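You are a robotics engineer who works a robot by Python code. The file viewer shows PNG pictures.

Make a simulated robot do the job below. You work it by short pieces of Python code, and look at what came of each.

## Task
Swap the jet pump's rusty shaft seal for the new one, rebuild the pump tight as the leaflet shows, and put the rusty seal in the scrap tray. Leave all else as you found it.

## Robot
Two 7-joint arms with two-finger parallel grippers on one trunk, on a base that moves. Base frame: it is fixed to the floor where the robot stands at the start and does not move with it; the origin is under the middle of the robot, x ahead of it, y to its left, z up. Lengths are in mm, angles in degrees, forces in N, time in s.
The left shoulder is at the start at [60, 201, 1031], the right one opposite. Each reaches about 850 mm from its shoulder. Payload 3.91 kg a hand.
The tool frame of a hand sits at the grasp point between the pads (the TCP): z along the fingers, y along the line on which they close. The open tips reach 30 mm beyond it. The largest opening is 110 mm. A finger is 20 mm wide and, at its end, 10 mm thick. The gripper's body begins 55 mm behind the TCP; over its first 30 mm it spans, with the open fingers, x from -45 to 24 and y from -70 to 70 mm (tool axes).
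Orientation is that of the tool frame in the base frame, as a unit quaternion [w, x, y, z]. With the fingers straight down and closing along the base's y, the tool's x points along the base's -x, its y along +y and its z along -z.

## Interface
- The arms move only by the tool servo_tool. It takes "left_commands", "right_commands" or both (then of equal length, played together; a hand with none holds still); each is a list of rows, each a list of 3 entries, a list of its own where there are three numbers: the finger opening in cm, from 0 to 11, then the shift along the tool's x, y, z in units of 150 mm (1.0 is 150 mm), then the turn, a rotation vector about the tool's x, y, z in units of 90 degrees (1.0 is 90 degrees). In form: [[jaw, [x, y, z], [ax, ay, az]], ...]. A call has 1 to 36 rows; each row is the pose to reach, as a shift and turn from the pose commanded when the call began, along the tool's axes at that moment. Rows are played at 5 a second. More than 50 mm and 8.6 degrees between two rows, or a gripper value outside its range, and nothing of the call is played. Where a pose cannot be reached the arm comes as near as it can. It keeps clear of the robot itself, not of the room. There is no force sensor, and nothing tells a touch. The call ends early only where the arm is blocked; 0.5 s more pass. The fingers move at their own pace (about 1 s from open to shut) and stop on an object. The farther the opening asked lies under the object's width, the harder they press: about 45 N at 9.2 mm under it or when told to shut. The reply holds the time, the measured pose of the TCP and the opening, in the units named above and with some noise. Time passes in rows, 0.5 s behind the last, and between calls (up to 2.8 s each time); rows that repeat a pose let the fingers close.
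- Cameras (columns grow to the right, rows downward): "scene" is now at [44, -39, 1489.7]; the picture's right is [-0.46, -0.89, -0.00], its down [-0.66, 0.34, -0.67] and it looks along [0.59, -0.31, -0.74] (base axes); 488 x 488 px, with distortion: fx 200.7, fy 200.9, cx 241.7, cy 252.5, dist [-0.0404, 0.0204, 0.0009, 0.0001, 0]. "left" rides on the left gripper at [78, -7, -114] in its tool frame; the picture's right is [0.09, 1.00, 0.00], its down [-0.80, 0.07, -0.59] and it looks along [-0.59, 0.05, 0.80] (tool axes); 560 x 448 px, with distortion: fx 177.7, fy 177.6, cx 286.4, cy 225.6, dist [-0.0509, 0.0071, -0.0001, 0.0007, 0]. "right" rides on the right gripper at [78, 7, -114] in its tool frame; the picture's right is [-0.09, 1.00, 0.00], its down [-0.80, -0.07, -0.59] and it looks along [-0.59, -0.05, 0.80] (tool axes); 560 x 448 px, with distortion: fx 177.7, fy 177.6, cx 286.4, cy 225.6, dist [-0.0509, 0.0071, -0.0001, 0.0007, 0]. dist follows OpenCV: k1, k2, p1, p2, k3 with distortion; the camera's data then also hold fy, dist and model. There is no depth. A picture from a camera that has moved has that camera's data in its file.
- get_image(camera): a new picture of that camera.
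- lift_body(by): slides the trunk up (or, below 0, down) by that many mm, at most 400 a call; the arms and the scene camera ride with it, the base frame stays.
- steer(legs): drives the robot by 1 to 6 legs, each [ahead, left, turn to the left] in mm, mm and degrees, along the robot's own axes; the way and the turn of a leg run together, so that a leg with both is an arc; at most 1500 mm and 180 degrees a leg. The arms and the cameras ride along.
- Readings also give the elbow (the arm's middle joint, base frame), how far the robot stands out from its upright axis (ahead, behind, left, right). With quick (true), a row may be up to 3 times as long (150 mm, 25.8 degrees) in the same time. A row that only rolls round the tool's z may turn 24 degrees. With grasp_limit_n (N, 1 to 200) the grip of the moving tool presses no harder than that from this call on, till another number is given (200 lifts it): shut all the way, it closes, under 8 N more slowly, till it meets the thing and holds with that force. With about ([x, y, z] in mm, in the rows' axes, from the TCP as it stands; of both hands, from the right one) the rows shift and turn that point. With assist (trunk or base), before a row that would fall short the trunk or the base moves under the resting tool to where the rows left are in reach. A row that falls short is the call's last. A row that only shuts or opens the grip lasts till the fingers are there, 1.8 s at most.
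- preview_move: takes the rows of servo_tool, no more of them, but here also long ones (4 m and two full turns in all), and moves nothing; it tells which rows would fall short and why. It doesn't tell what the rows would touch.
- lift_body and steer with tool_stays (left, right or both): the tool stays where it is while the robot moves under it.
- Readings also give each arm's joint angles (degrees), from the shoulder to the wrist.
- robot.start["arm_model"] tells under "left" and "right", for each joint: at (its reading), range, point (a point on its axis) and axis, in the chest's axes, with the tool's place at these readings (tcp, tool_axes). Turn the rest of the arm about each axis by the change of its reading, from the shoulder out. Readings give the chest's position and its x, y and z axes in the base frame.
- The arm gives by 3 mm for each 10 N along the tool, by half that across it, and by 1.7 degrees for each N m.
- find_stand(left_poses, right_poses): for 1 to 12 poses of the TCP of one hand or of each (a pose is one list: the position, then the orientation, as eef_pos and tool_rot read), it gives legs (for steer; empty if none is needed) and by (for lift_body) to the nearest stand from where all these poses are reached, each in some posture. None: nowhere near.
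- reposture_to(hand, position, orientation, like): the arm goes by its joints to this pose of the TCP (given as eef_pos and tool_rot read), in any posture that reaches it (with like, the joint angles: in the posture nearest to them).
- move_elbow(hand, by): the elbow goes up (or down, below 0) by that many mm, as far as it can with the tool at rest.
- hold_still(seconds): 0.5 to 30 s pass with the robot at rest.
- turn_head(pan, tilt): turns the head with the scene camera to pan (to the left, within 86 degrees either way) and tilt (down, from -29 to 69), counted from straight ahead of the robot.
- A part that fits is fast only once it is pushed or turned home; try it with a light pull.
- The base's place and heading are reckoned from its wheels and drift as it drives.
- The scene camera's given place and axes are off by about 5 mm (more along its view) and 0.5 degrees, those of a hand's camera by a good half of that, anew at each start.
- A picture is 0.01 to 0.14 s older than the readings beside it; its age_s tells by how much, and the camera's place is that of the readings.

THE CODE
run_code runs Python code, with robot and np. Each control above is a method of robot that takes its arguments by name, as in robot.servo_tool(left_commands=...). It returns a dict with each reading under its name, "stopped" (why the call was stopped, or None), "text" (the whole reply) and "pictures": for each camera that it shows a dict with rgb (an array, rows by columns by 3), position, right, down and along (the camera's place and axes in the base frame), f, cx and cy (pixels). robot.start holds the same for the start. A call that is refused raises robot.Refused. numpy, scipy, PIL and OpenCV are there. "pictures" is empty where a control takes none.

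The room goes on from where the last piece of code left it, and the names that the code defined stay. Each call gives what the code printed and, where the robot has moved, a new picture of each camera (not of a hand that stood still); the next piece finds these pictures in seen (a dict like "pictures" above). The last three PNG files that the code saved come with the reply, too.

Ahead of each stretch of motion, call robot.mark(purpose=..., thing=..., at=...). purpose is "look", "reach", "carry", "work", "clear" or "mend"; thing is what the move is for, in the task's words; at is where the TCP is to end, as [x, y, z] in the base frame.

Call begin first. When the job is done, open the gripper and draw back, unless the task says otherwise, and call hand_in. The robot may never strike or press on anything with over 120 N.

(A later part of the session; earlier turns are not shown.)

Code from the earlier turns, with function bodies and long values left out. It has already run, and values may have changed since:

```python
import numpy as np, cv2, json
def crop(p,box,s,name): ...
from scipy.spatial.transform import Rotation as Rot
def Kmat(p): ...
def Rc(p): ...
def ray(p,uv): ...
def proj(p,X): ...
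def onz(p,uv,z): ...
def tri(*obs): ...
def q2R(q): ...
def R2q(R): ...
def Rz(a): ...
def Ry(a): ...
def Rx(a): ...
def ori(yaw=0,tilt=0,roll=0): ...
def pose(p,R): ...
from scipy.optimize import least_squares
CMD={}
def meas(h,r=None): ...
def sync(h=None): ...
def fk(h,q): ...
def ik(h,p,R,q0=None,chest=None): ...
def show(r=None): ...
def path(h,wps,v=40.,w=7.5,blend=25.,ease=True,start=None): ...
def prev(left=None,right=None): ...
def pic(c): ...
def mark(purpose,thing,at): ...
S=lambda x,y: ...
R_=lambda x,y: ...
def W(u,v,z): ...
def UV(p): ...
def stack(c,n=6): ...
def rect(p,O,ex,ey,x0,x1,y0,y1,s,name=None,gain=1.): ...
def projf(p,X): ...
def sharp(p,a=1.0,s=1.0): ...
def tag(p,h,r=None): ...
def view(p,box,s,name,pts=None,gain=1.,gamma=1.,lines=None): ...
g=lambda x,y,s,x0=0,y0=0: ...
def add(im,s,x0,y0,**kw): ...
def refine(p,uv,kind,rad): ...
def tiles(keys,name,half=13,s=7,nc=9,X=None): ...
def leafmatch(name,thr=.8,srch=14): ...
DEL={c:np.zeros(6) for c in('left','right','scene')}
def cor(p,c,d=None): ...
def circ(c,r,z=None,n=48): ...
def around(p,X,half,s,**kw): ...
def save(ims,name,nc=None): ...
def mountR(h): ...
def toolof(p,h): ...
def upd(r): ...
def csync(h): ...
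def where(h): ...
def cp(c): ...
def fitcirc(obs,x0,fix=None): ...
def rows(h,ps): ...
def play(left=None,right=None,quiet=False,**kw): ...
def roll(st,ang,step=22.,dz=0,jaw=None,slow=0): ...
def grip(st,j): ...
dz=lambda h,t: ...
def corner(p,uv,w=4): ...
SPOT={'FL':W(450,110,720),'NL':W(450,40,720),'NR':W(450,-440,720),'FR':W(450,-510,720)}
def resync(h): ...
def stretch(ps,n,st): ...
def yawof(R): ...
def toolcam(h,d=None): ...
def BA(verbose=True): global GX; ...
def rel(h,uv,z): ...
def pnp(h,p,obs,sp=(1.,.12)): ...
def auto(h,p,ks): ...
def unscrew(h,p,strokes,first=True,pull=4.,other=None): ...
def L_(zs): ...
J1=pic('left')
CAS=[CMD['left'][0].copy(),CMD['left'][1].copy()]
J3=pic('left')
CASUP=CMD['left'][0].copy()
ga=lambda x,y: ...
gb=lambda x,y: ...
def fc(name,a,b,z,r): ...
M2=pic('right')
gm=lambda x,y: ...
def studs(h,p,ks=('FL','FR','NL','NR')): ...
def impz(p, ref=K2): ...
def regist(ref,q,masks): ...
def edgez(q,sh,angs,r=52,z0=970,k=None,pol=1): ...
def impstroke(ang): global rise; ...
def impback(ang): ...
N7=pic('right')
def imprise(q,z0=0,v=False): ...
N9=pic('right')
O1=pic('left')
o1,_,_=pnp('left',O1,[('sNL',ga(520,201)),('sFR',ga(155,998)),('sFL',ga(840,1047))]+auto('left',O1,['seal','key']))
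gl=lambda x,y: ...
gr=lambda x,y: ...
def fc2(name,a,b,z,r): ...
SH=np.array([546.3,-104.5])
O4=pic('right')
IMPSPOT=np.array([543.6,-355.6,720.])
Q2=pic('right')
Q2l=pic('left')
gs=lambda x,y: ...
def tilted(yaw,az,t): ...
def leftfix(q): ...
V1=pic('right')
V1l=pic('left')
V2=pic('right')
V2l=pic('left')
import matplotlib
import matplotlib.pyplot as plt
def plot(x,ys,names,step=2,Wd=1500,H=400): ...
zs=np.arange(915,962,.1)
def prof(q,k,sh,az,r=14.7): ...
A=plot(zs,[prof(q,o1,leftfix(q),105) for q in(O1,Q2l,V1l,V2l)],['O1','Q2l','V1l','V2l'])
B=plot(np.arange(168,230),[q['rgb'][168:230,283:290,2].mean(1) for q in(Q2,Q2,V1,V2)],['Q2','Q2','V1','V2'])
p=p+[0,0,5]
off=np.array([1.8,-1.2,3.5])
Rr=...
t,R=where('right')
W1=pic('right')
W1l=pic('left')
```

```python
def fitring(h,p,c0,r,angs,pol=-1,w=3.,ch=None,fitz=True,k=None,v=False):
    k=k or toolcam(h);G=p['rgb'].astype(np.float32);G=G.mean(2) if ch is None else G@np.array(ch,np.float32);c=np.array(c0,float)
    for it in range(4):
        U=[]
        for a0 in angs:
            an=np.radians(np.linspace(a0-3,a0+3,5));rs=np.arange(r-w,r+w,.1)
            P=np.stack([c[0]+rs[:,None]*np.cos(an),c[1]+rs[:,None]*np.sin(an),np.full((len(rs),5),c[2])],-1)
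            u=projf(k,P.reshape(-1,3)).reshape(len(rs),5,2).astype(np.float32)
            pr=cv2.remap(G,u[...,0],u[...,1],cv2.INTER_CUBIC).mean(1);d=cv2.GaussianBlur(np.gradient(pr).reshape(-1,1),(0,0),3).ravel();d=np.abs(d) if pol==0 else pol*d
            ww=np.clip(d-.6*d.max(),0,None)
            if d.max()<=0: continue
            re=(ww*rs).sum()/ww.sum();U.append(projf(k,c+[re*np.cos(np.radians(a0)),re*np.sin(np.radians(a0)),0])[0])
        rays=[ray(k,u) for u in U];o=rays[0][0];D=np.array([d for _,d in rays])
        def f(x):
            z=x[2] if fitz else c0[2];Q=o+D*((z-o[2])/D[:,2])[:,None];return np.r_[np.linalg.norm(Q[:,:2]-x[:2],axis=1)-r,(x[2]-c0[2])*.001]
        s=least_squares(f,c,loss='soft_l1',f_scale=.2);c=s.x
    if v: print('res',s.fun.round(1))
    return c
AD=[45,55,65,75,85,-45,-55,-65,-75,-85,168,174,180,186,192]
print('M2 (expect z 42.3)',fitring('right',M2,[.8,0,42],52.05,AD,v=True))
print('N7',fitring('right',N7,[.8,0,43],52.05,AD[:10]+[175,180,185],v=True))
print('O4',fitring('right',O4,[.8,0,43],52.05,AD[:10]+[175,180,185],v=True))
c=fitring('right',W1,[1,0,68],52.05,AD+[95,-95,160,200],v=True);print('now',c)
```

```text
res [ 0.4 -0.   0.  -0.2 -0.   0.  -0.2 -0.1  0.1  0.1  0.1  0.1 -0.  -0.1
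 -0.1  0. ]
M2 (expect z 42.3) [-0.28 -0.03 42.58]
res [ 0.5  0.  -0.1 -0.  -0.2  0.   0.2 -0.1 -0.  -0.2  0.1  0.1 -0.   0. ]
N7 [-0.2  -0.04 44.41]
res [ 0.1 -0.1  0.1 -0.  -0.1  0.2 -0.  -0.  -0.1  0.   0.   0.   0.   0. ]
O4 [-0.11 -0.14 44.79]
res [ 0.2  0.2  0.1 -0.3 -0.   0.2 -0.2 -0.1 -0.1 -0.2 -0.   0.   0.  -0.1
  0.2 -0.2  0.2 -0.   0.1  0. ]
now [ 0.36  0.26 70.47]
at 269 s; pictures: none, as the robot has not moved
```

```python
p,R,j=CMD['right'];q=p+R@[c[0],c[1],0]+[0,0,-(c[2]-42.3)]
play(right=path('right',[(q+[0,0,12],R,48),(q,R,48)],v=[10,6],blend=4))
W2=pic('right');c=fitring('right',W2,[0,0,42.3],52.05,AD,v=True);print(c)
if abs(c[0])<1.5 and abs(c[1])<3 and 41.3<c[2]<44:
    play(right=grip(CMD['right'],0));W3=pic('right');print(fitring('right',W3,[0,0,42.3],52.05,AD,v=True))
view(pic('right'),(216,110,356,250),6,'a.png',gamma=.7);
```

```text
t 270.5 stopped None base [158.8, -238.6, 9.8] chest z 1100.9
  left [ 494.6  179.2 1145.2] w 57.9 err [ 3.7 -0.6 -2.8] [-0.2  0.1  0.1] q [-15.5, 7.0, -27.4, 92.8, -16.7, 77.4, -8.2]
  right [ 543.8 -354.1  776.5] w 47.9 err [1.6 0.6 3.2] [ 0.1 -0.2  0. ] q [12.0, 55.3, 8.0, 121.2, -88.7, 26.4, -89.9]
res [ 0.4 -0.1  0.  -0.1 -0.   0.1 -0.2 -0.  -0.1  0.2  0.1 -0.  -0.   0.
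 -0.   0. ]
[-0.31  0.17 42.66]
t 271.7 stopped None base [158.8, -238.6, 9.8] chest z 1100.8
  left [ 494.7  179.2 1145.1] w 57.9 err [ 3.8 -0.6 -2.9] [-0.2  0.1  0.1] q [-15.5, 7.1, -27.4, 92.8, -16.7, 77.4, -8.2]
  right [ 544.1 -354.1  776.6] w 32.8 err [1.9 0.6 3.3] [-0.1  0.   0. ] q [12.1, 55.3, 8.1, 121.1, -88.4, 26.5, -90.3]
res [ 0.4 -0.1  0.  -0.1 -0.1  0.   0.   0.  -0.3  0.1  0.1 -0.  -0.   0.1
 -0.   0. ]
[-0.39 -0.16 42.7 ]
at 272 s; pictures: scene, right, a.png
```

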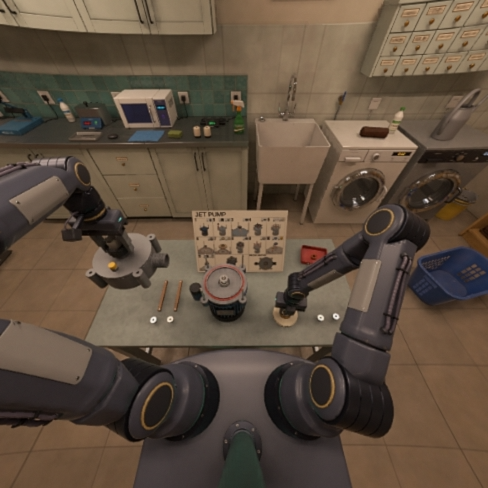

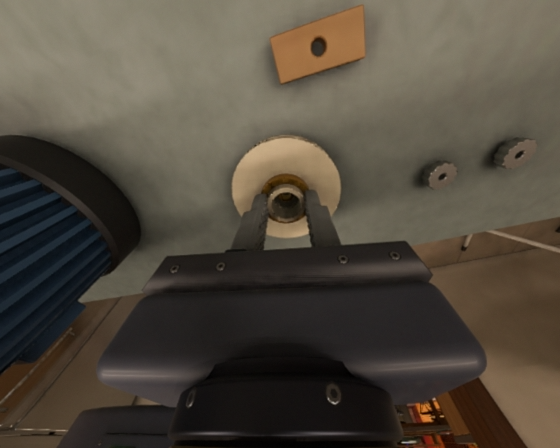

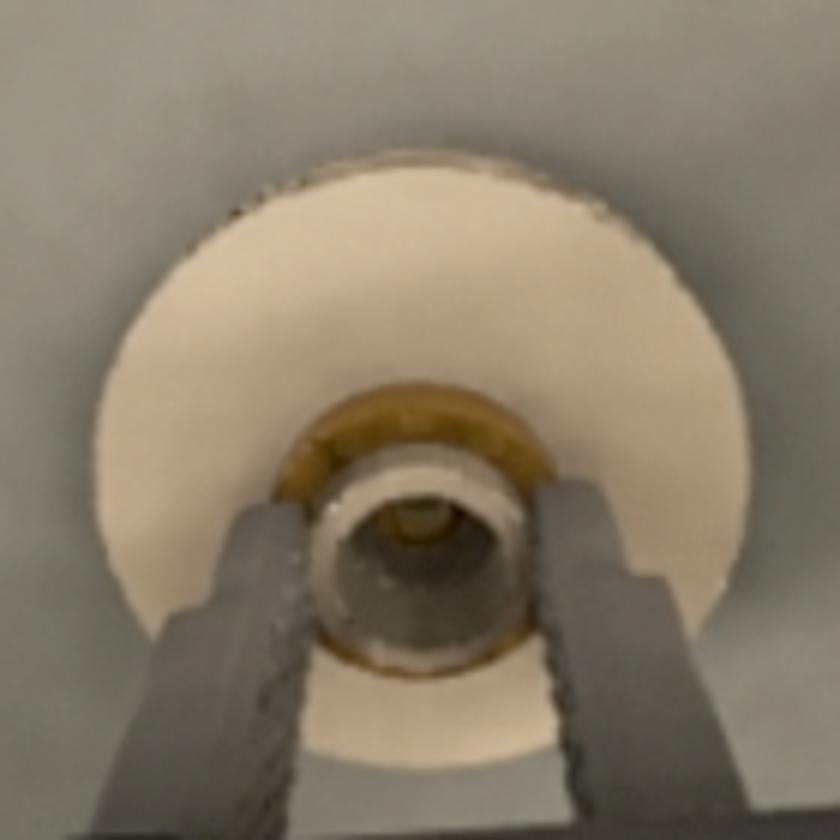

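```python
q,R,j=CMD['right'];off=np.array([.8,-1.,1.5])
mark('carry','impeller',np.r_[SH,1017.5])
Rr=path('right',[(q+[0,0,45],ori(183),0),(W(485,-410,1065),ori(215),0),(W(510,-290,1088),ori(235),0),(np.r_[SH,1085]-off,ori(250),0),(np.r_[SH,1028]-off,ori(250),0)],v=[20,42,40,32,16],blend=28)
prev(right=Rr);play(right=Rr);where('right')
W4=pic('right');W4l=pic('left');c=fitring('right',W4,[0,0,42.7],52.05,AD,v=True);print(c)
view(W4,(136,40,436,260),5,'a.png',gamma=.8);
```

```text
every row is in reach
t 276.5 stopped None base [158.8, -238.6, 9.8] chest z 1100.8
  left [ 493.2  180.6 1144.7] w 57.9 err [ 2.3  0.8 -3.3] [-0.2  0.1  0.1] q [-15.5, 7.0, -27.4, 92.8, -16.7, 77.4, -8.1]
  right [ 546.8 -102.7 1029.7] w 32.8 err [1.3 0.8 3.2] [-0.2 -0.1 -0.1] q [-11.1, 51.2, 45.6, 91.9, -49.3, 74.8, -166.0]
at right [ 546.3  -102.81 1028.45] off cmd [0.8  0.69 1.95] [-0.18 -0.12 -0.12]
res [ 0.5 -0.  -0.  -0.1 -0.2  0.  -0.2  0.  -0.3  1.5  0.1  0.1 -0.1 -0.
  0.   0. ]
[-0.47 -0.15 43.07]
at 277 s; pictures: scene, right, a.png
```

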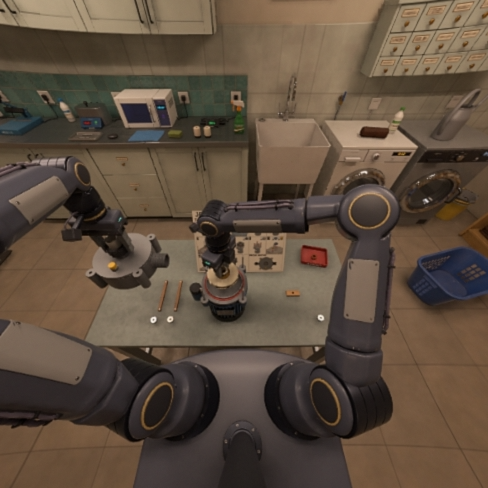

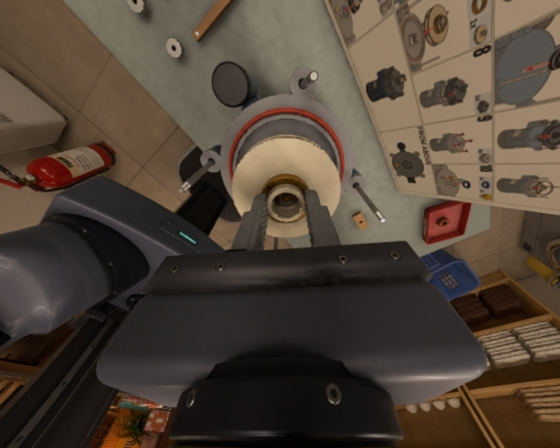

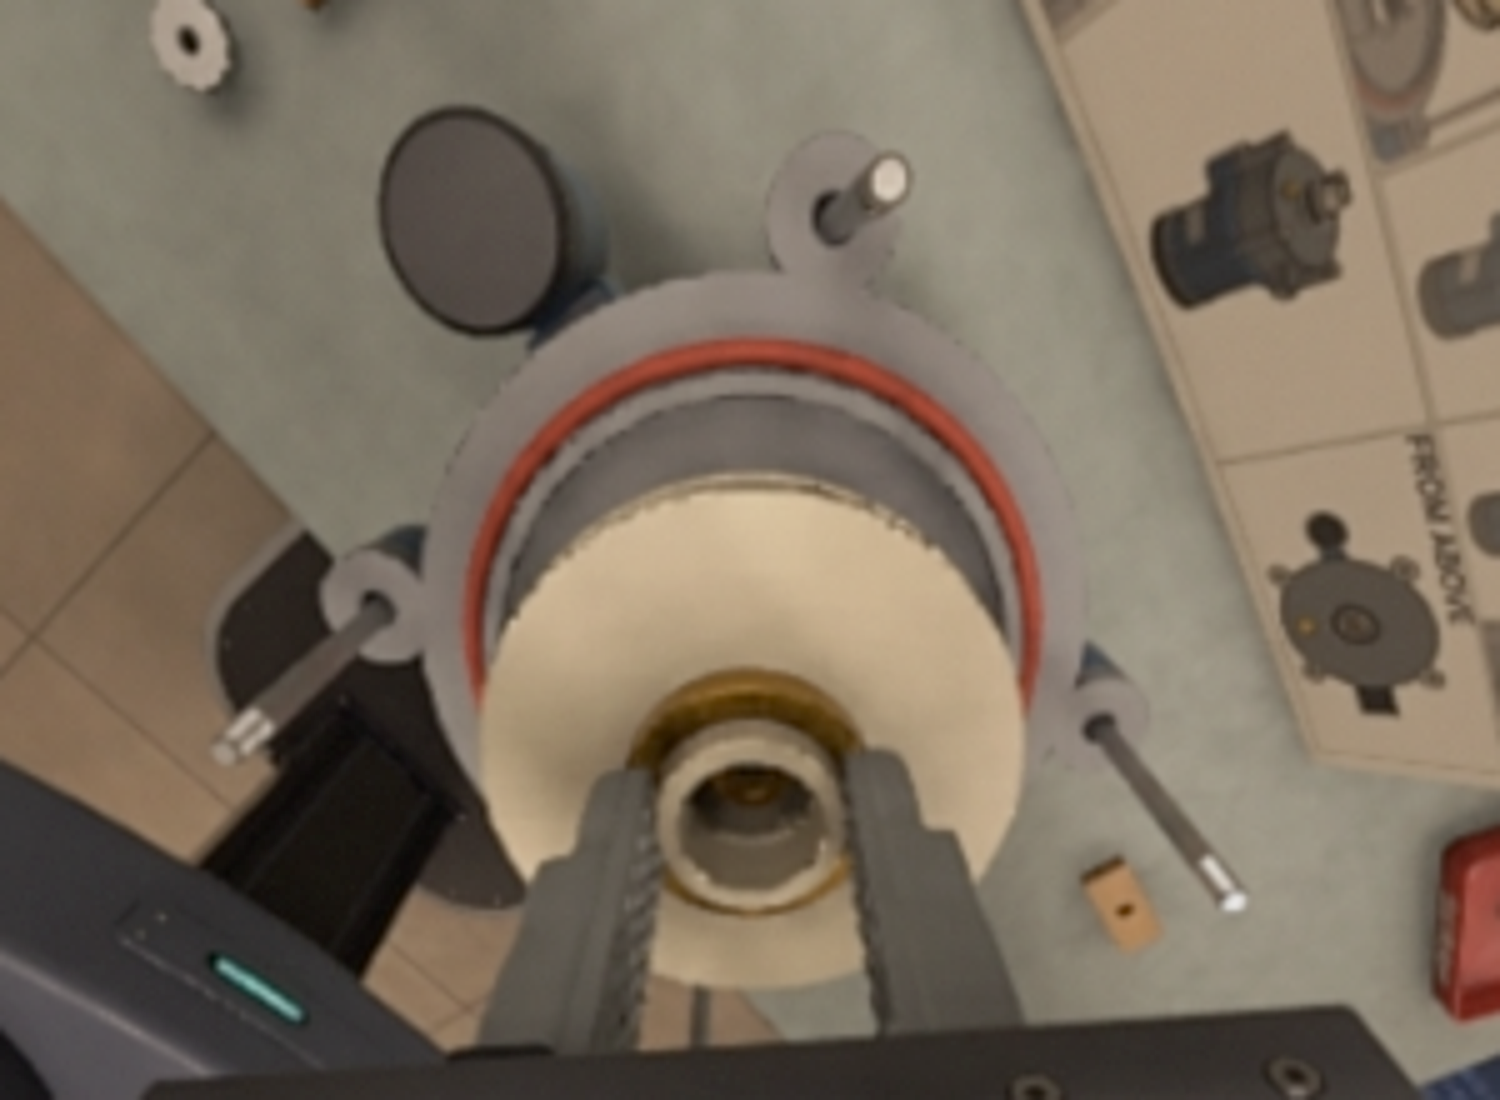

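```python
gw=lambda x,y:g(x,y,5,136,40)
def impworld(p,st,extra=('key','b1n')):
    k,t,R=pnp('right',p,st+auto('right',p,extra));c=fitring('right',p,[0,0,43],52.05,AD[:9]+[175,180,185]);w=t+R@c;print(' disc centre',w,'off shaft',w[:2]-SH);return w
impworld(W4,[('sFL',refine(W4,gw(888,180),'spot',5)),('sFR',gw(1233,901)),('sNL',gw(224,752))])
save([view(E,(156,50,416,240),3,None,gamma=.8) for E in(N7,N9)],'a.png')
for E in(N7,N9): impworld(E,studs('right',E,('FL','FR')))
impworld(M2,[('sFR',g(1486,787,6,156,70)),('sFL',refine(M2,(261,67),'spot',5)),('sNL',g(150,942,6,156,70))]);
```

```text
pnp right [ 546.24 -102.63 1029.65] off cmd [0.74 0.87 3.15] [-0.28 -0.03 -0.21] res [ 0.1 -0.5 -0.3  0.4  0.1  0.2 -0.4 -0.1  0.1  0.2]
 disc centre [ 545.99 -103.29  986.44] off shaft [-0.31  1.21]
pnp right [ 546.7  -104.54 1021.59] off cmd [ 1.2  -1.04 -4.91] [-0.19 -0.27 -2.08] res [ 0.5 -0.4 -0.5  0.9 -0.3 -0.3  0.   0.4]
 disc centre [ 546.78 -104.82  977.23] off shaft [ 0.48 -0.32]
pnp right [ 546.25 -104.79 1025.93] off cmd [ 0.75 -1.29 -0.57] [-0.13 -0.18 -2.28] res [ 0.3 -0.5 -0.5  0.7 -0.4 -0.3  0.1  0.4]
 disc centre [ 546.24 -105.    981.49] off shaft [-0.06 -0.5 ]
pnp right [ 546.38 -104.88 1012.55] off cmd [  0.88  -1.38 -13.95] [  0.1    0.02 -18.  ] res [-0.2  0.1  0.3 -0.2 -0.3  0.4 -0.3 -0.3  0.3  0. ]
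 disc centre [ 546.17 -105.02  969.95] off shaft [-0.13 -0.52]
at 277 s; pictures: a.png
```

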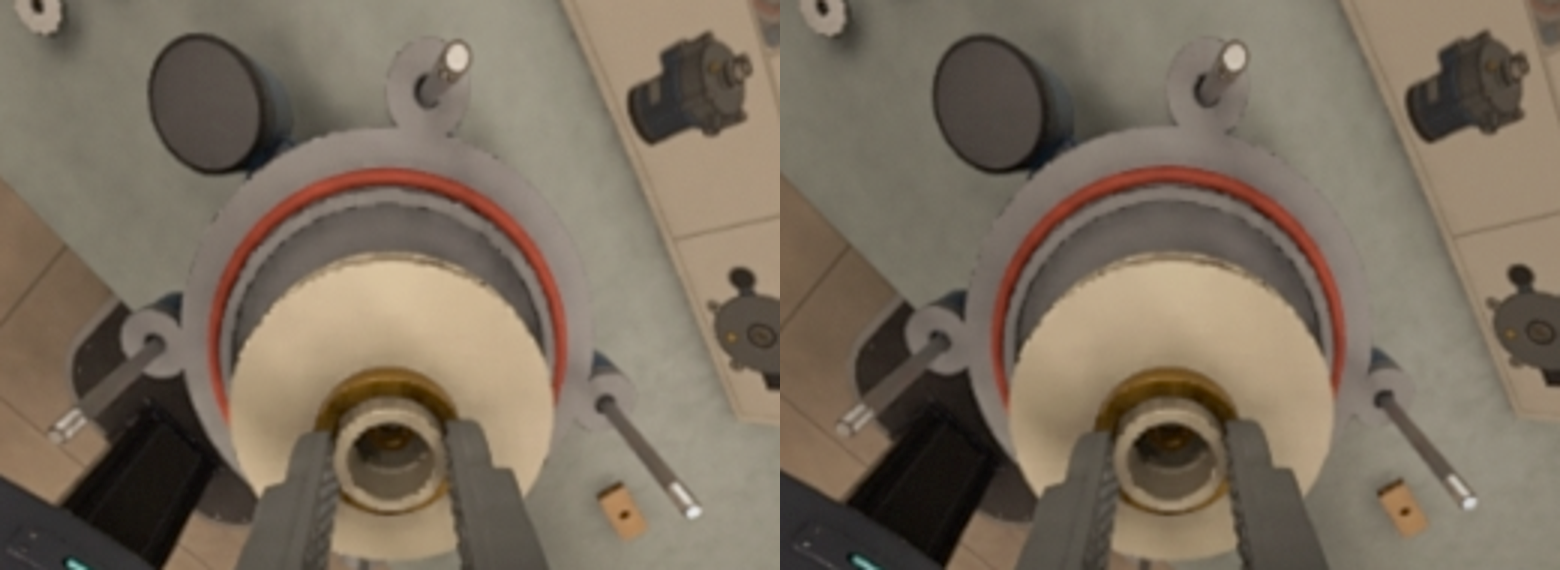

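```python
p,R,j=CMD['right'];q=p+[.25,-1.65,0]
play(right=[(q+[0,0,-z],R,0) for z in(1,3,5,7,9,11,13.5)])
W5=pic('right');W5l=pic('left');impworld(W5,studs('right',W5,('FL','FR')));imprise(W5l,5,True)
view(W5,(216,110,356,250),6,'a.png',gamma=.7);
```

```text
t 278.2 stopped None base [158.8, -238.5, 9.8] chest z 1100.9
  left [ 493.1  180.8 1144.7] w 57.9 err [ 2.2  1.  -3.3] [-0.2  0.1  0.1] q [-15.5, 7.0, -27.4, 92.8, -16.7, 77.4, -8.1]
  right [ 545.6 -104.6 1017.1] w 32.8 err [-0.1  0.6  4.1] [-0.2 -0.1 -0.1] q [-10.6, 52.0, 44.9, 93.0, -50.3, 73.1, -165.5]
pnp right [ 546.42 -103.97 1017.27] off cmd [0.67 1.18 4.27] [-0.33  0.   -0.22] res [ 0.1 -0.2 -0.2  0.6 -0.4 -0.4  0.2  0.2]
 disc centre [ 546.17 -104.24  974.35] off shaft [-0.13  0.26]
rise 5.07 [-0.1 -0.  -0.1  0.2  0.3  0.3  0.   0.   0.1  0.1  0.6  0.5]
at 278 s; pictures: scene, right, a.png
```

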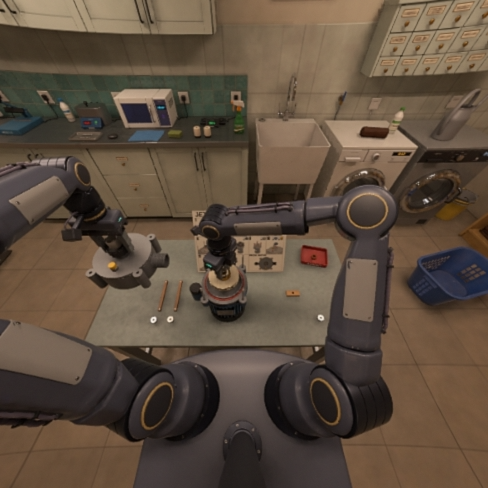

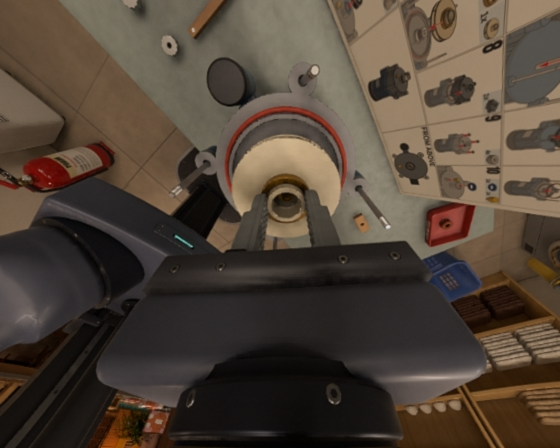

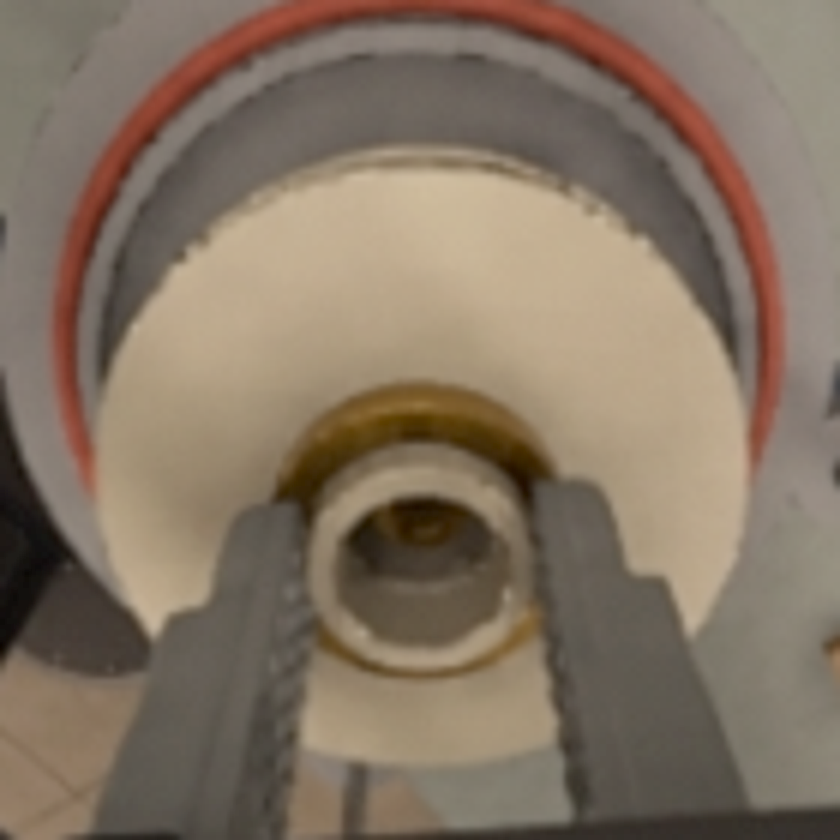

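```python
mark('work','impeller',np.r_[SH,1012.5])
p,R,j=CMD['right'];a=[(p+[0,-.3,-1.3],R,0)];a+=roll(a[-1],-378,step=23.5,slow=2)
play(right=a);W6=pic('right');imprise(pic('left'),4,True)
print(fitring('right',W6,[0,0,43],52.05,AD[:9]+[175,180,185]));where('right');
```

```text
t 282.7 stopped None base [158.8, -238.5, 9.8] chest z 1101.8
  left [ 493.2  180.7 1144.7] w 57.9 err [ 2.3  0.9 -3.3] [-0.2  0.1  0.1] q [-15.6, 7.1, -27.4, 92.8, -16.7, 77.4, -8.0]
  right [ 546.4 -105.2 1014.9] w 32.8 err [0.6 0.2 3.2] [ 0.1  0.2 -0. ] q [-67.9, 51.0, -42.5, 93.1, 18.2, 58.3, 161.1]
rise 3.64 [-0.2 -0.   0.2  0.3  0.4  1.1  0.4  0.1  0.1 -0.2  0.1  0.2]
[-0.2  -0.14 42.87]
at right [ 545.19 -103.77 1015.18] off cmd [-0.56  1.68  3.48] [ 0.    0.08 -0.03]
at 283 s; pictures: scene, right
```

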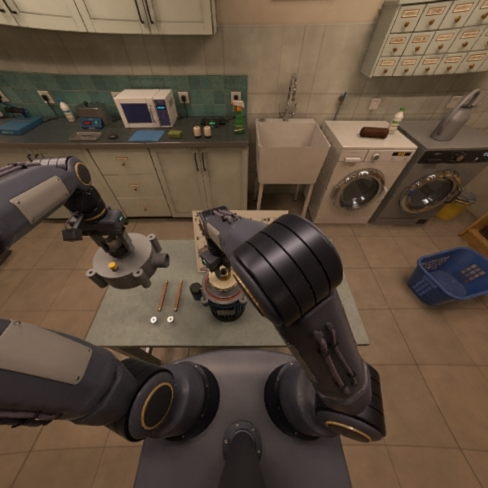

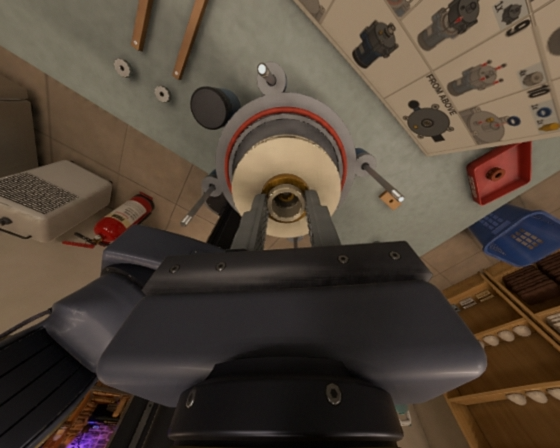

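```python
AD2=AD[:9]+[175,180,185]
def imp_regrip(back,dz0):
    p,R,j=CMD['right'];p=p+[0,0,dz0]
    a=[(p,R,0),(p,R,58)];a+=roll(a[-1],back,step=23.8);r=play(right=a,quiet=True)
    c=fitring('right',pic('right'),[0,0,43],52.05,AD2);print('before grip',c,r['right_eef_pos'],r['stopped']);
    p,R,j=CMD['right'];d=R@[c[0]+.2,c[1],0]+[0,0,-(c[2]-43.)]
    assert np.linalg.norm(d)<5
    return ([(p+d,R,58)] if np.linalg.norm(d)>.7 else [])+[((p+d) if np.linalg.norm(d)>.7 else p,R,0)]
def yawerr(h,r=None):
    t,R=meas(h,r);t2,R2=toolof(pic(h),h)
    return np.array([Rot.from_matrix(X_@CMD[h][1].T).as_rotvec(degrees=True)[2] for X_ in(R,R2)]).round(2)
itot=378
for s in range(2):
    a=imp_regrip(378,.8 if s==0 else 1.);a+=[(a[-1][0]-[0,0,1.2],a[-1][1],0)];a+=roll(a[-1],-378,step=23.5);r=play(right=a,quiet=True);itot+=378
    print(itot,r['right_eef_pos'],r['right_gripper_width'],r['stopped'],'yaw err',yawerr('right'),fitring('right',pic('right'),[0,0,43],52.05,AD2));imprise(pic('left'),2)
    if r['stopped'] or not 30<r['right_gripper_width']<35: break
show()
```

```text
before grip [ 0.97 -0.96 42.37] [546.1, -104.9, 1014.9] None
756 [547.0, -104.4, 1014.4] 32.3 None yaw err [-0.05 -0.15] [-0.45 -0.14 43.05]
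rise 2.34 
before grip [-0.18  0.56 44.54] [543.6, -104.0, 1016.1] None
1134 [545.0, -104.1, 1013.0] 32.8 None yaw err [-0.05 -0.05] [-0.68 -0.12 42.85]
rise 1.36 
t 301.3 stopped None base [158.9, -238.6, 9.8] chest z 1100.1
  left [ 493.3  180.5 1144.9] w 57.9 err [ 2.4  0.7 -3.1] [-0.2  0.1  0.1] q [-15.6, 7.1, -27.4, 92.8, -16.7, 77.5, -8.1]
  right [ 545.  -104.1 1013. ] w 32.8 err [-0.8  0.1  2.8] [-0.1  0.1 -0. ] q [-68.1, 51.6, -42.8, 93.0, 18.8, 58.3, 160.8]
at 301 s; pictures: scene
```

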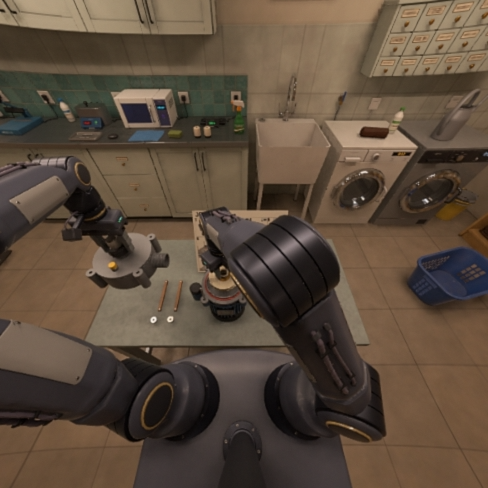

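```python
a=imp_regrip(385,.5);a+=[(a[-1][0]-[0,0,1.],a[-1][1],0)];a+=roll(a[-1],-275,step=23);r=play(right=a,quiet=True);itot+=275;used=275
VL=[pic('left')]
print(itot,r['right_gripper_width'],r['stopped'],'yaw err',yawerr('right'),leftfix(VL[-1]));imprise(VL[-1],0)
while used<385-20 and yawerr('right').mean()<.45:
    r=play(right=roll(CMD['right'],-22,step=11),quiet=True);itot+=22;used+=22;VL.append(pic('left'))
    print(itot,r['right_gripper_width'],r['stopped'],'yaw err',yawerr('right'),leftfix(VL[-1]));imprise(VL[-1],0)
    if r['stopped'] or np.abs(leftfix(VL[-1])-leftfix(VL[0])).max()>.7: break
save([view(E,(100,100,160,190),7,None,gamma=.7) for E in VL],'a.png',min(4,len(VL)))
```

```text
before grip [-0.19 -0.41 43.24] [545.0, -104.6, 1013.0] None
1409 33.2 None yaw err [-0.19 -0.23] [-0.41  0.02]
rise 0.22 
1431 33.2 None yaw err [0.38 0.19] [-0.3   0.11]
rise -0.11 
1453 33.0 None yaw err [0.31 0.35] [-0.5   0.26]
rise 0.03 
1475 33.3 None yaw err [1.13 1.03] [-0.36  0.19]
rise 0.13
at 312 s; pictures: scene, right, a.png
```

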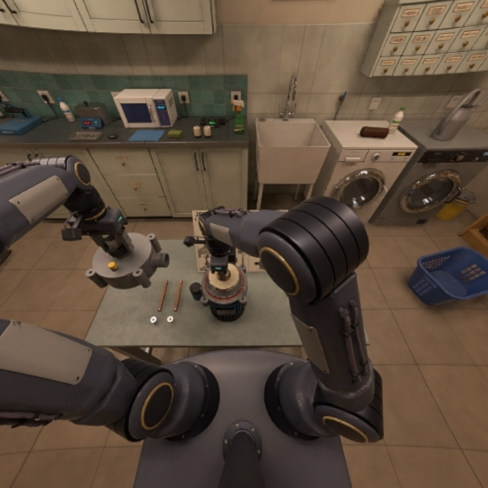

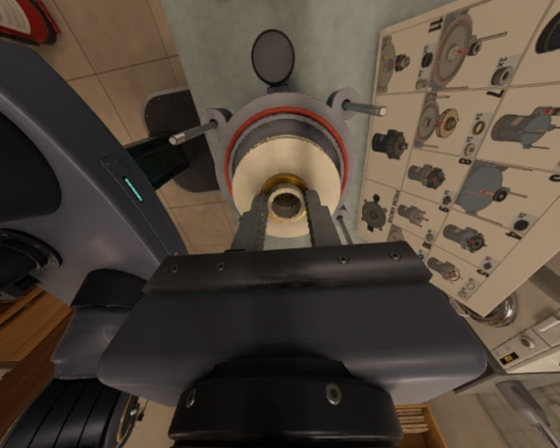

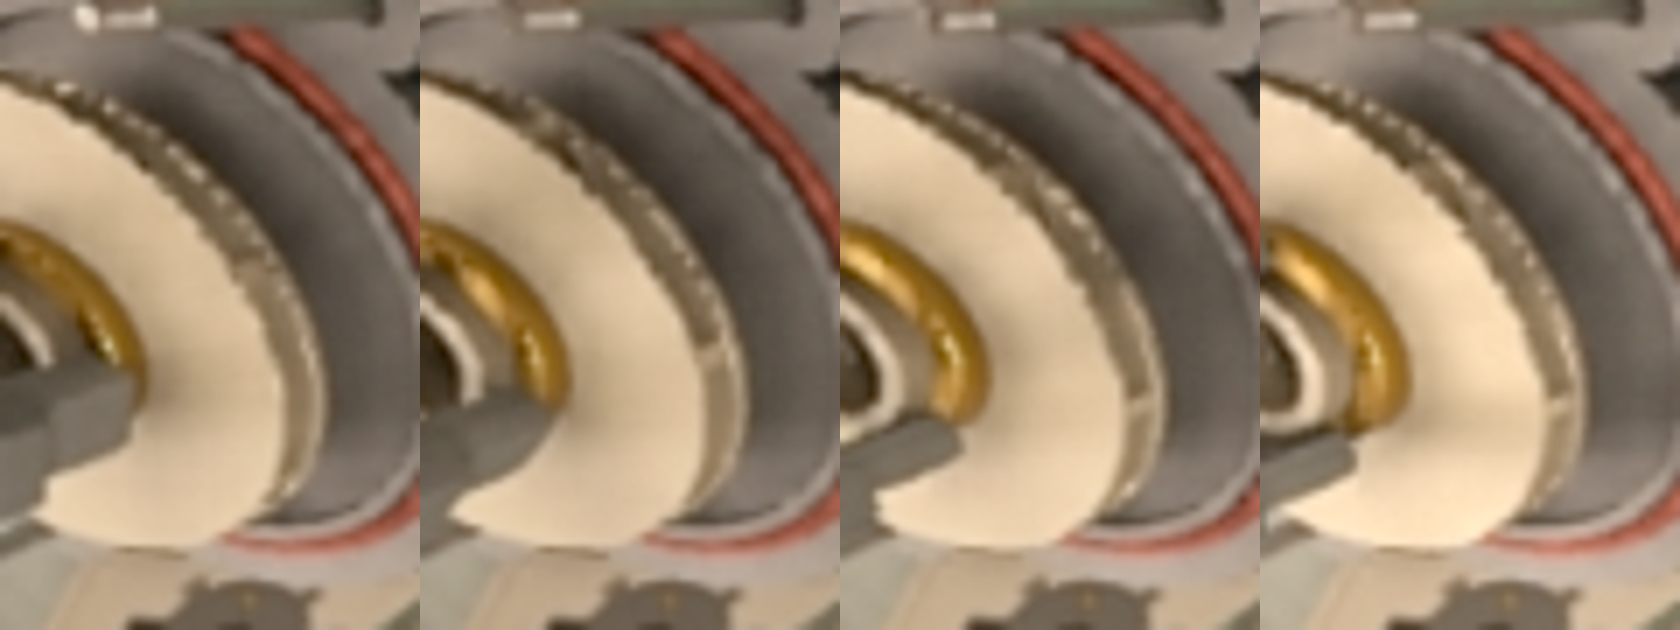

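```python
p,R,j=CMD['right'];R=R@Rz(-1.2);y=yawof(R);print(y)
mark('clear','impeller',np.r_[SH,1065])
play(right=[(p+[0,0,.6],R,0),(p+[0,0,.6],R,58)],quiet=True)
off=np.array([1.2,0,3.2])
Rr=path('right',[(p+[0,0,52],ori(y+8),58),(W(490,-420,1050),ori(y+55),44),(SPOT['NR']+[0,0,160]-off,ori(y+115),44),(SPOT['NR']+[0,0,66]-off,ori(y+145),44)],v=[25,42,42,28],w=8.2,blend=35)
L=path('left',[(CAS[0]+[0,10,110],CAS[1],0),(CASUP,CAS[1],0)],v=[36,8],blend=12)
L=[tuple(CMD['left'])]*(len(Rr)-len(L))+L;print(len(Rr),sum(np.allclose(x[0],CMD['left'][0]) for x in L))
k=sum(np.allclose(x[0],CMD['left'][0]) for x in L)
print([ (UV(a[0])[1],UV(b[0])[1:].tolist()) for a,b in list(zip(L,Rr))[k-1:k+8]])
prev(left=L,right=Rr)
assert k>=7
mark('carry','pump casing',CAS[0])
play(left=L,right=Rr);where('left');where('right')
Y1=pic('left');Y1r=pic('right')
save([view(E,(166,70,426,230),5,None,gamma=.8) for E in(J3,Y1)],'a.png',1)
```

```text
-82.80000000000015
20 9
[(np.float64(90.0), [-435.4, 1034.3]), (np.float64(70.4), [-459.0, 1011.1]), (np.float64(34.7), [-482.4, 987.7]), (np.float64(-1.0), [-505.8, 964.3]), (np.float64(-36.7), [-529.2, 941.0]), (np.float64(-72.4), [-552.6, 917.6]), (np.float64(-108.1), [-576.0, 894.2]), (np.float64(-143.8), [-591.1, 870.1]), (np.float64(-179.4), [-593.5, 845.0])]
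every row is in reach
t 318.1 stopped None base [158.8, -238.6, 9.8] chest z 1100.4
  left [ 547.7 -104.4 1132.5] w 57.9 err [ 1.6 -0.1  0.5] [-0.5  0.2  0. ] q [-42.3, 22.1, -14.2, 95.0, -12.3, 73.7, 33.4]
  right [ 552.5 -506.9  787.8] w 44.2 err [ 2.7 -2.8  5. ] [-0.1  0.2 -0.1] q [14.7, 45.6, -18.3, 119.6, -35.2, 8.7, -44.3]
at left [ 547.3  -103.75 1130.55] off cmd [ 1.24  0.58 -1.45] [-0.42  0.16  0.04]
at right [ 552.88 -505.91  786.74] off cmd [ 3.1  -1.78  3.94] [-0.1   0.2  -0.09]
at 318 s; pictures: scene, right, left, a.png
```

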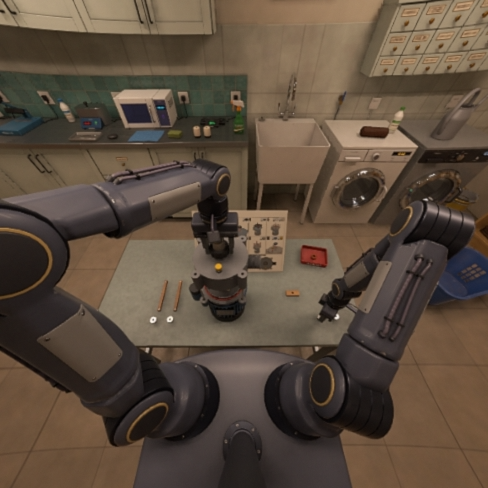

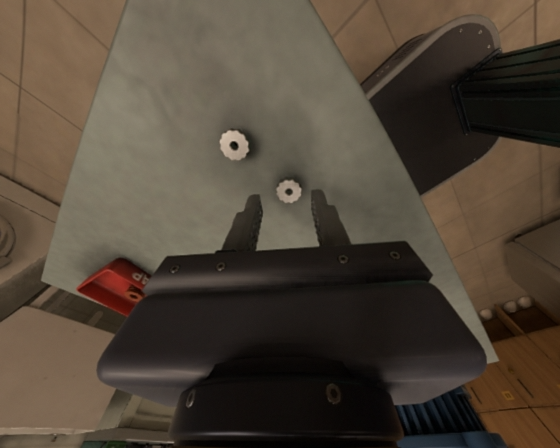

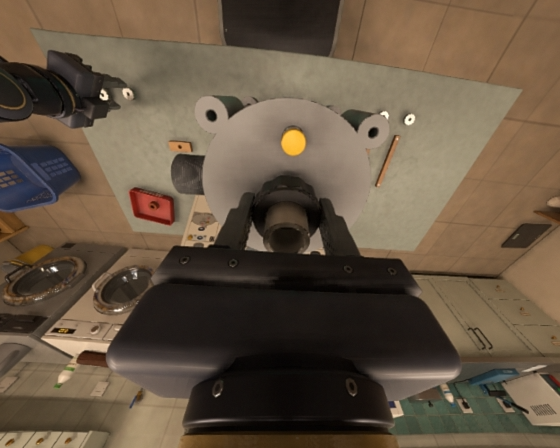

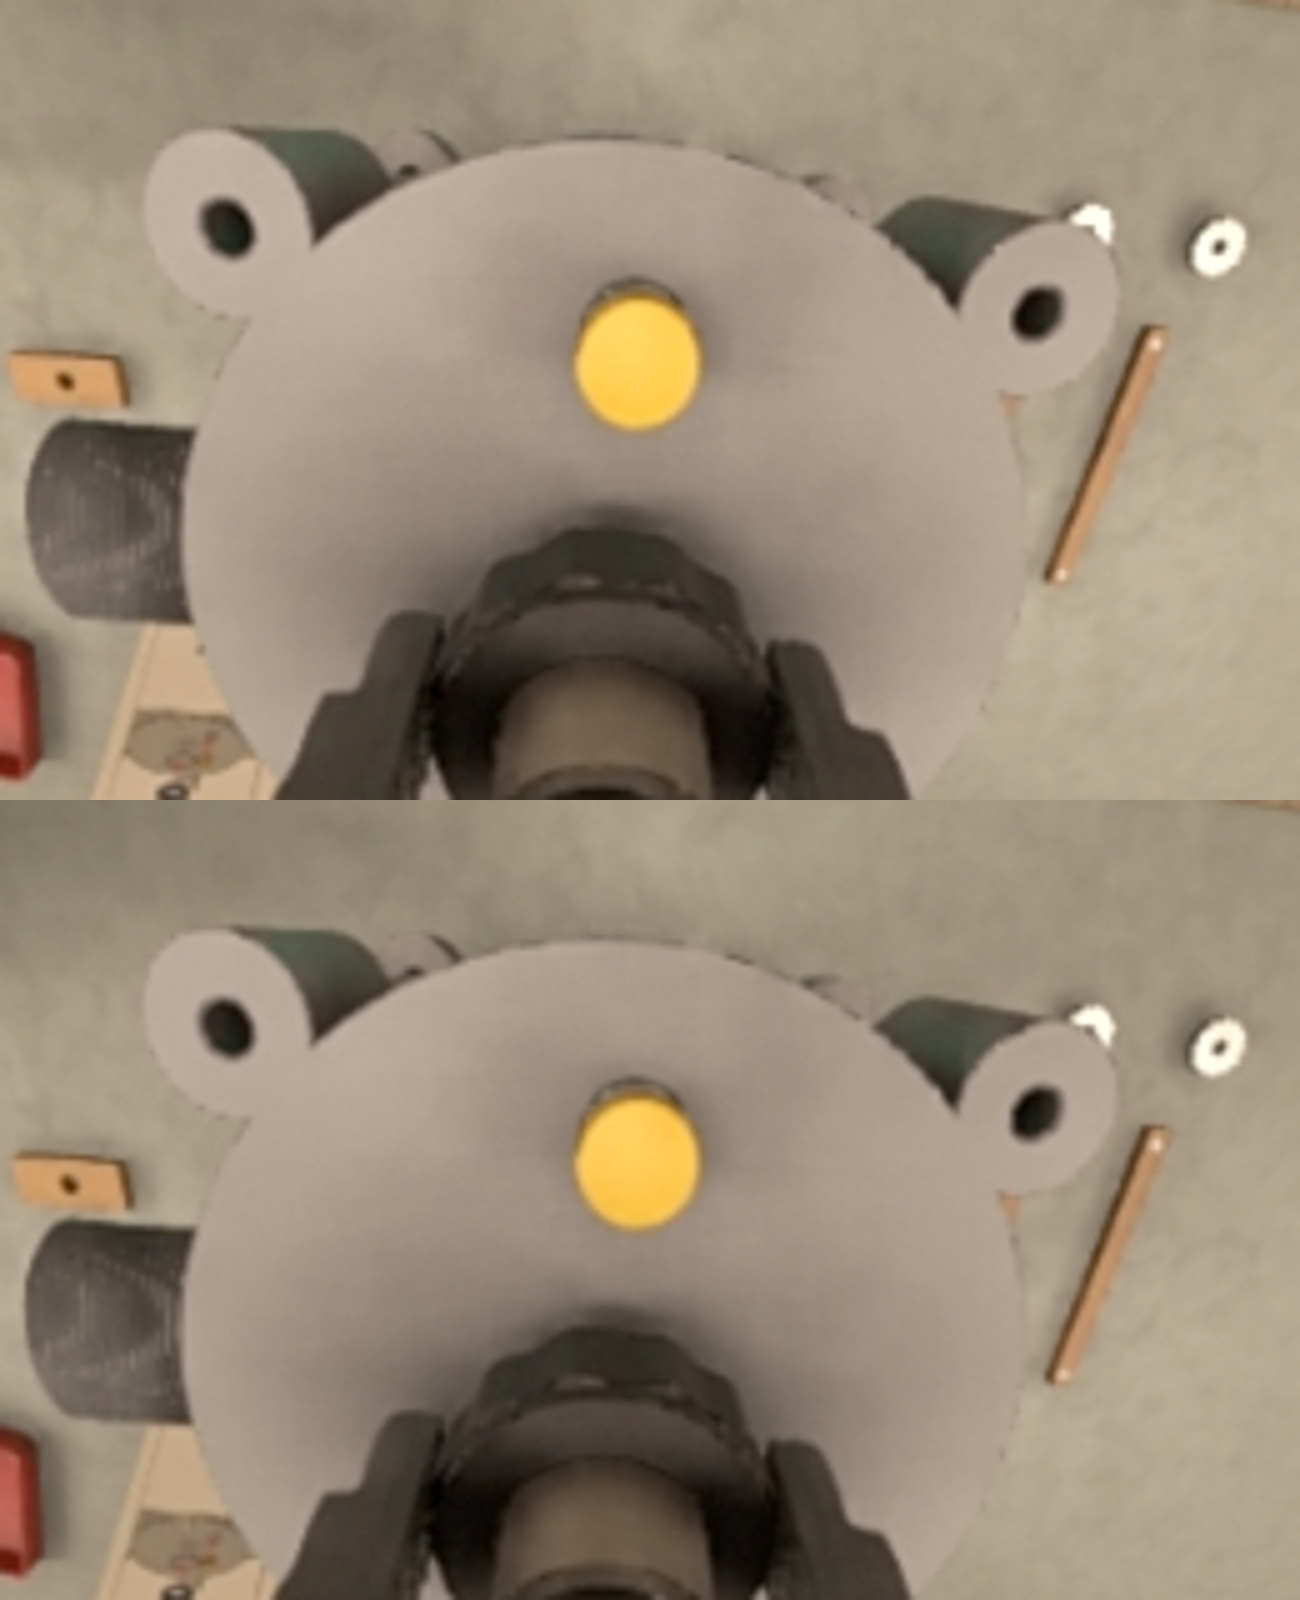

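```python
def posediff(h,ref,cur,items):
    k=cor(ref,h);boxes=[(int(u-w),int(v-hh),int(u+w),int(v+hh)) for (u,v,w,hh,z) in items]
    sh=regist(ref,cur,boxes);Xs=np.array([onz(k,(u,v),z) for(u,v,w,hh,z) in items]);U=np.array([(u,v) for(u,v,w,hh,z) in items])+sh
    f=lambda e:np.r_[((projf(cor(ref,h,DEL[h]+e),Xs)-U)/.1).ravel(),e[:3]/3,e[3:]/.3]
    s=least_squares(f,np.zeros(6),loss='soft_l1',f_scale=1.5);t1,R1=toolof(cor(ref,h,s.x),h);t0,R0=toolof(ref,h)
    print(sh.round(2).tolist(),'res',(s.fun[:-6]*.1).round(2));return t1-t0,R1@R0.T,R0
items=[(179,146,14,9,729),(409,119,9,9,732),(396,138,6,8,730),(379,183,6,7,730),(250,97,8,4,921),(331,105,7,3,921),(197,198,8,5,750),(36,33,9,7,720),(516,92,9,7,720),(228,42,12,8,720),(323,53,12,6,720),(120,223,30,18,720),(526,236,20,12,0),(100,290,30,20,400),(470,345,25,20,500)]
items=[i for n,i in enumerate(items) if n not in(9,10,11)]
dt,dR,R0=posediff('left',J3,Y1,items);rv=Rot.from_matrix(dR).as_rotvec(degrees=True);print(dt,rv,'at casing bottom',dt+(dR-np.eye(3))@[0,0,-115])
print('casing in grip',regist(J3,Y1,[(203,107,220,123),(365,124,382,141),(278,124,309,158),(170,152,200,196)]).round(2).tolist())
```

```text
Traceback (most recent call last):
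  File "code93", line 10, in <module>
    dt,dR,R0=posediff('left',J3,Y1,items);rv=Rot.from_matrix(dR).as_rotvec(degrees=True);print(dt,rv,'at casing bottom',dt+(dR-np.eye(3))@[0,0,-115])
             ~~~~~~~~^^^^^^^^^^^^^^^^^^^^
  File "code93", line 4, in posediff
    sh=regist(ref,cur,boxes);Xs=np.array([onz(k,(u,v),z) for(u,v,w,hh,z) in items]);U=np.array([(u,v) for(u,v,w,hh,z) in items])+sh
  File "code54", line 7, in regist
    Wm=np.array([[1,0,x0],[0,1,y0]],np.float32);cc,Wm=cv2.findTransformECC(a[y0:y1,x0:x1],b,Wm,cv2.MOTION_TRANSLATION,(3,80,1e-6),None,1);o.append(Wm[:,2]-[x0,y0])
                                                      ~~~~~~~~~~~~~~~~~~~~^^^^^^^^^^^^^^^^^^^^^^^^^^^^^^^^^^^^^^^^^^^^^^^^^^^^^^^^^^^^^^^
cv2.error: OpenCV(4.12.0) /io/opencv/modules/video/src/ecc.cpp:589: error: (-7:Iterations do not converge) The algorithm stopped before its convergence. The correlation is going to be minimized. Images may be uncorrelated or non-overlapped in function 'findTransformECC'
at 318 s; pictures: none, as the robot has not moved
```

```python
def okitems(ref,cur,items):
    out=[]
    for it in items:
        u,v,w,hh,z=it
        try:
            s=regist(ref,cur,[(int(u-w),int(v-hh),int(u+w),int(v+hh))])
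            if np.abs(s).max()<3: out.append(it)
        except cv2.error: print('drop',it)
    return out
it2=okitems(J3,Y1,items)
dt,dR,R0=posediff('left',J3,Y1,it2);rv=Rot.from_matrix(dR).as_rotvec(degrees=True);print(dt,rv,'at casing bottom',dt+(dR-np.eye(3))@[0,0,-115])
print('casing in grip',regist(J3,Y1,[(203,107,220,123),(365,124,382,141),(278,124,309,158),(170,152,200,196)]).round(2).tolist())
print('vs J1',regist(J1,Y1,[(278,124,309,158),(178,160,200,190)]).round(2).tolist())
```

```text
drop (36, 33, 9, 7, 720)
[[0.59, 0.4], [0.06, 0.11], [0.15, 0.12], [0.3, 0.2], [0.84, 0.57], [0.02, 0.39], [0.09, 0.21], [-0.25, -0.07], [0.53, -0.12], [0.62, 0.67], [0.86, 0.22]] res [ 0.04  0.14 -0.04  0.02 -0.07 -0.01 -0.07 -0.14 -0.24 -0.01  0.24 -0.05
  0.48  0.16  0.03  0.02  0.02  0.01 -0.09 -0.12 -0.03  0.01]
[ 0.07 -0.86  0.86] [-0.03  0.12 -0.12] at casing bottom [-0.17 -0.91  0.86]
casing in grip [[-0.14, -0.01], [-0.34, -0.02], [-0.05, -0.04], [-0.11, 0.12]]
vs J1 [[-0.02, -0.01], [1.42, 0.44]]
at 318 s; pictures: none, as the robot has not moved
```

```python
def nutfit(h,p,z,guess=None,angs=None,v=False,pol=0):
    k=toolcam(h);u=refine(p,projf(k,[0,0,z])[0] if guess is None else guess,'dark',5.5);c0=rel(h,u,z)
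    return c0
zr=787.3-732;c=nutfit('right',Y1r,zr,(289,191));c2=fitring('right',Y1r,c,12.4,range(0,360,10),w=2,fitz=False);print(c,c2)
p,R,j=CMD['right'];q=p+R@[c2[0],c2[1],0]+[0,0,-(787.3-752.5)]
Rr=path('right',[(q+[0,0,15],R,42),(q,R,42)],v=[10,6],blend=4)
p,R,j=CMD['left'];p=p+[.1,.6,0]
L=[(p+[0,0,-z],R,0) for z in(3,7,10,13,16,19,23)]
play(left=L,right=Rr);where('left');where('right')
Y2=pic('left');Y2r=pic('right');print(nutfit('right',Y2r,20.5),fitring('right',Y2r,[0,0,20.5],12.4,range(0,360,10),w=2,fitz=False))
print('casing in grip',regist(J3,Y2,[(203,107,220,123),(365,124,382,141),(278,124,309,158)]).round(2).tolist())
view(Y2r,(246,165,326,245),8,'a.png',gamma=.7);view(pic('scene'),(180,235,280,330),8,'b.png',gamma=.6);
```

```text
[-1.68  2.41 55.3 ] [-1.8   2.42 55.3 ]
t 320.0 stopped None base [158.8, -238.6, 9.8] chest z 1100.4
  left [ 547.  -104.  1108.6] w 57.9 err [ 0.8 -0.3 -0.4] [-0.6  0.3  0.1] q [-41.3, 23.0, -14.4, 98.0, -12.4, 69.5, 33.3]
  right [ 550.3 -503.1  753.3] w 42.0 err [ 1.8 -1.7  5.3] [ 0.   0.  -0.1] q [14.1, 52.8, -20.6, 117.6, -35.1, 3.0, -42.8]
at left [ 544.82 -103.   1108.47] off cmd [-1.35  0.73 -0.53] [-0.47  0.2   0.02]
at right [ 549.82 -502.77  752.47] off cmd [ 1.35 -1.37  4.47] [ 0.09 -0.09 -0.15]
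[ 1.07 -1.33 20.5 ] [ 0.93 -1.26 20.5 ]
casing in grip [[-0.19, 0.02], [-0.39, -0.08], [-0.07, -0.02]]
at 320 s; pictures: scene, right, left, a.png, b.png
```

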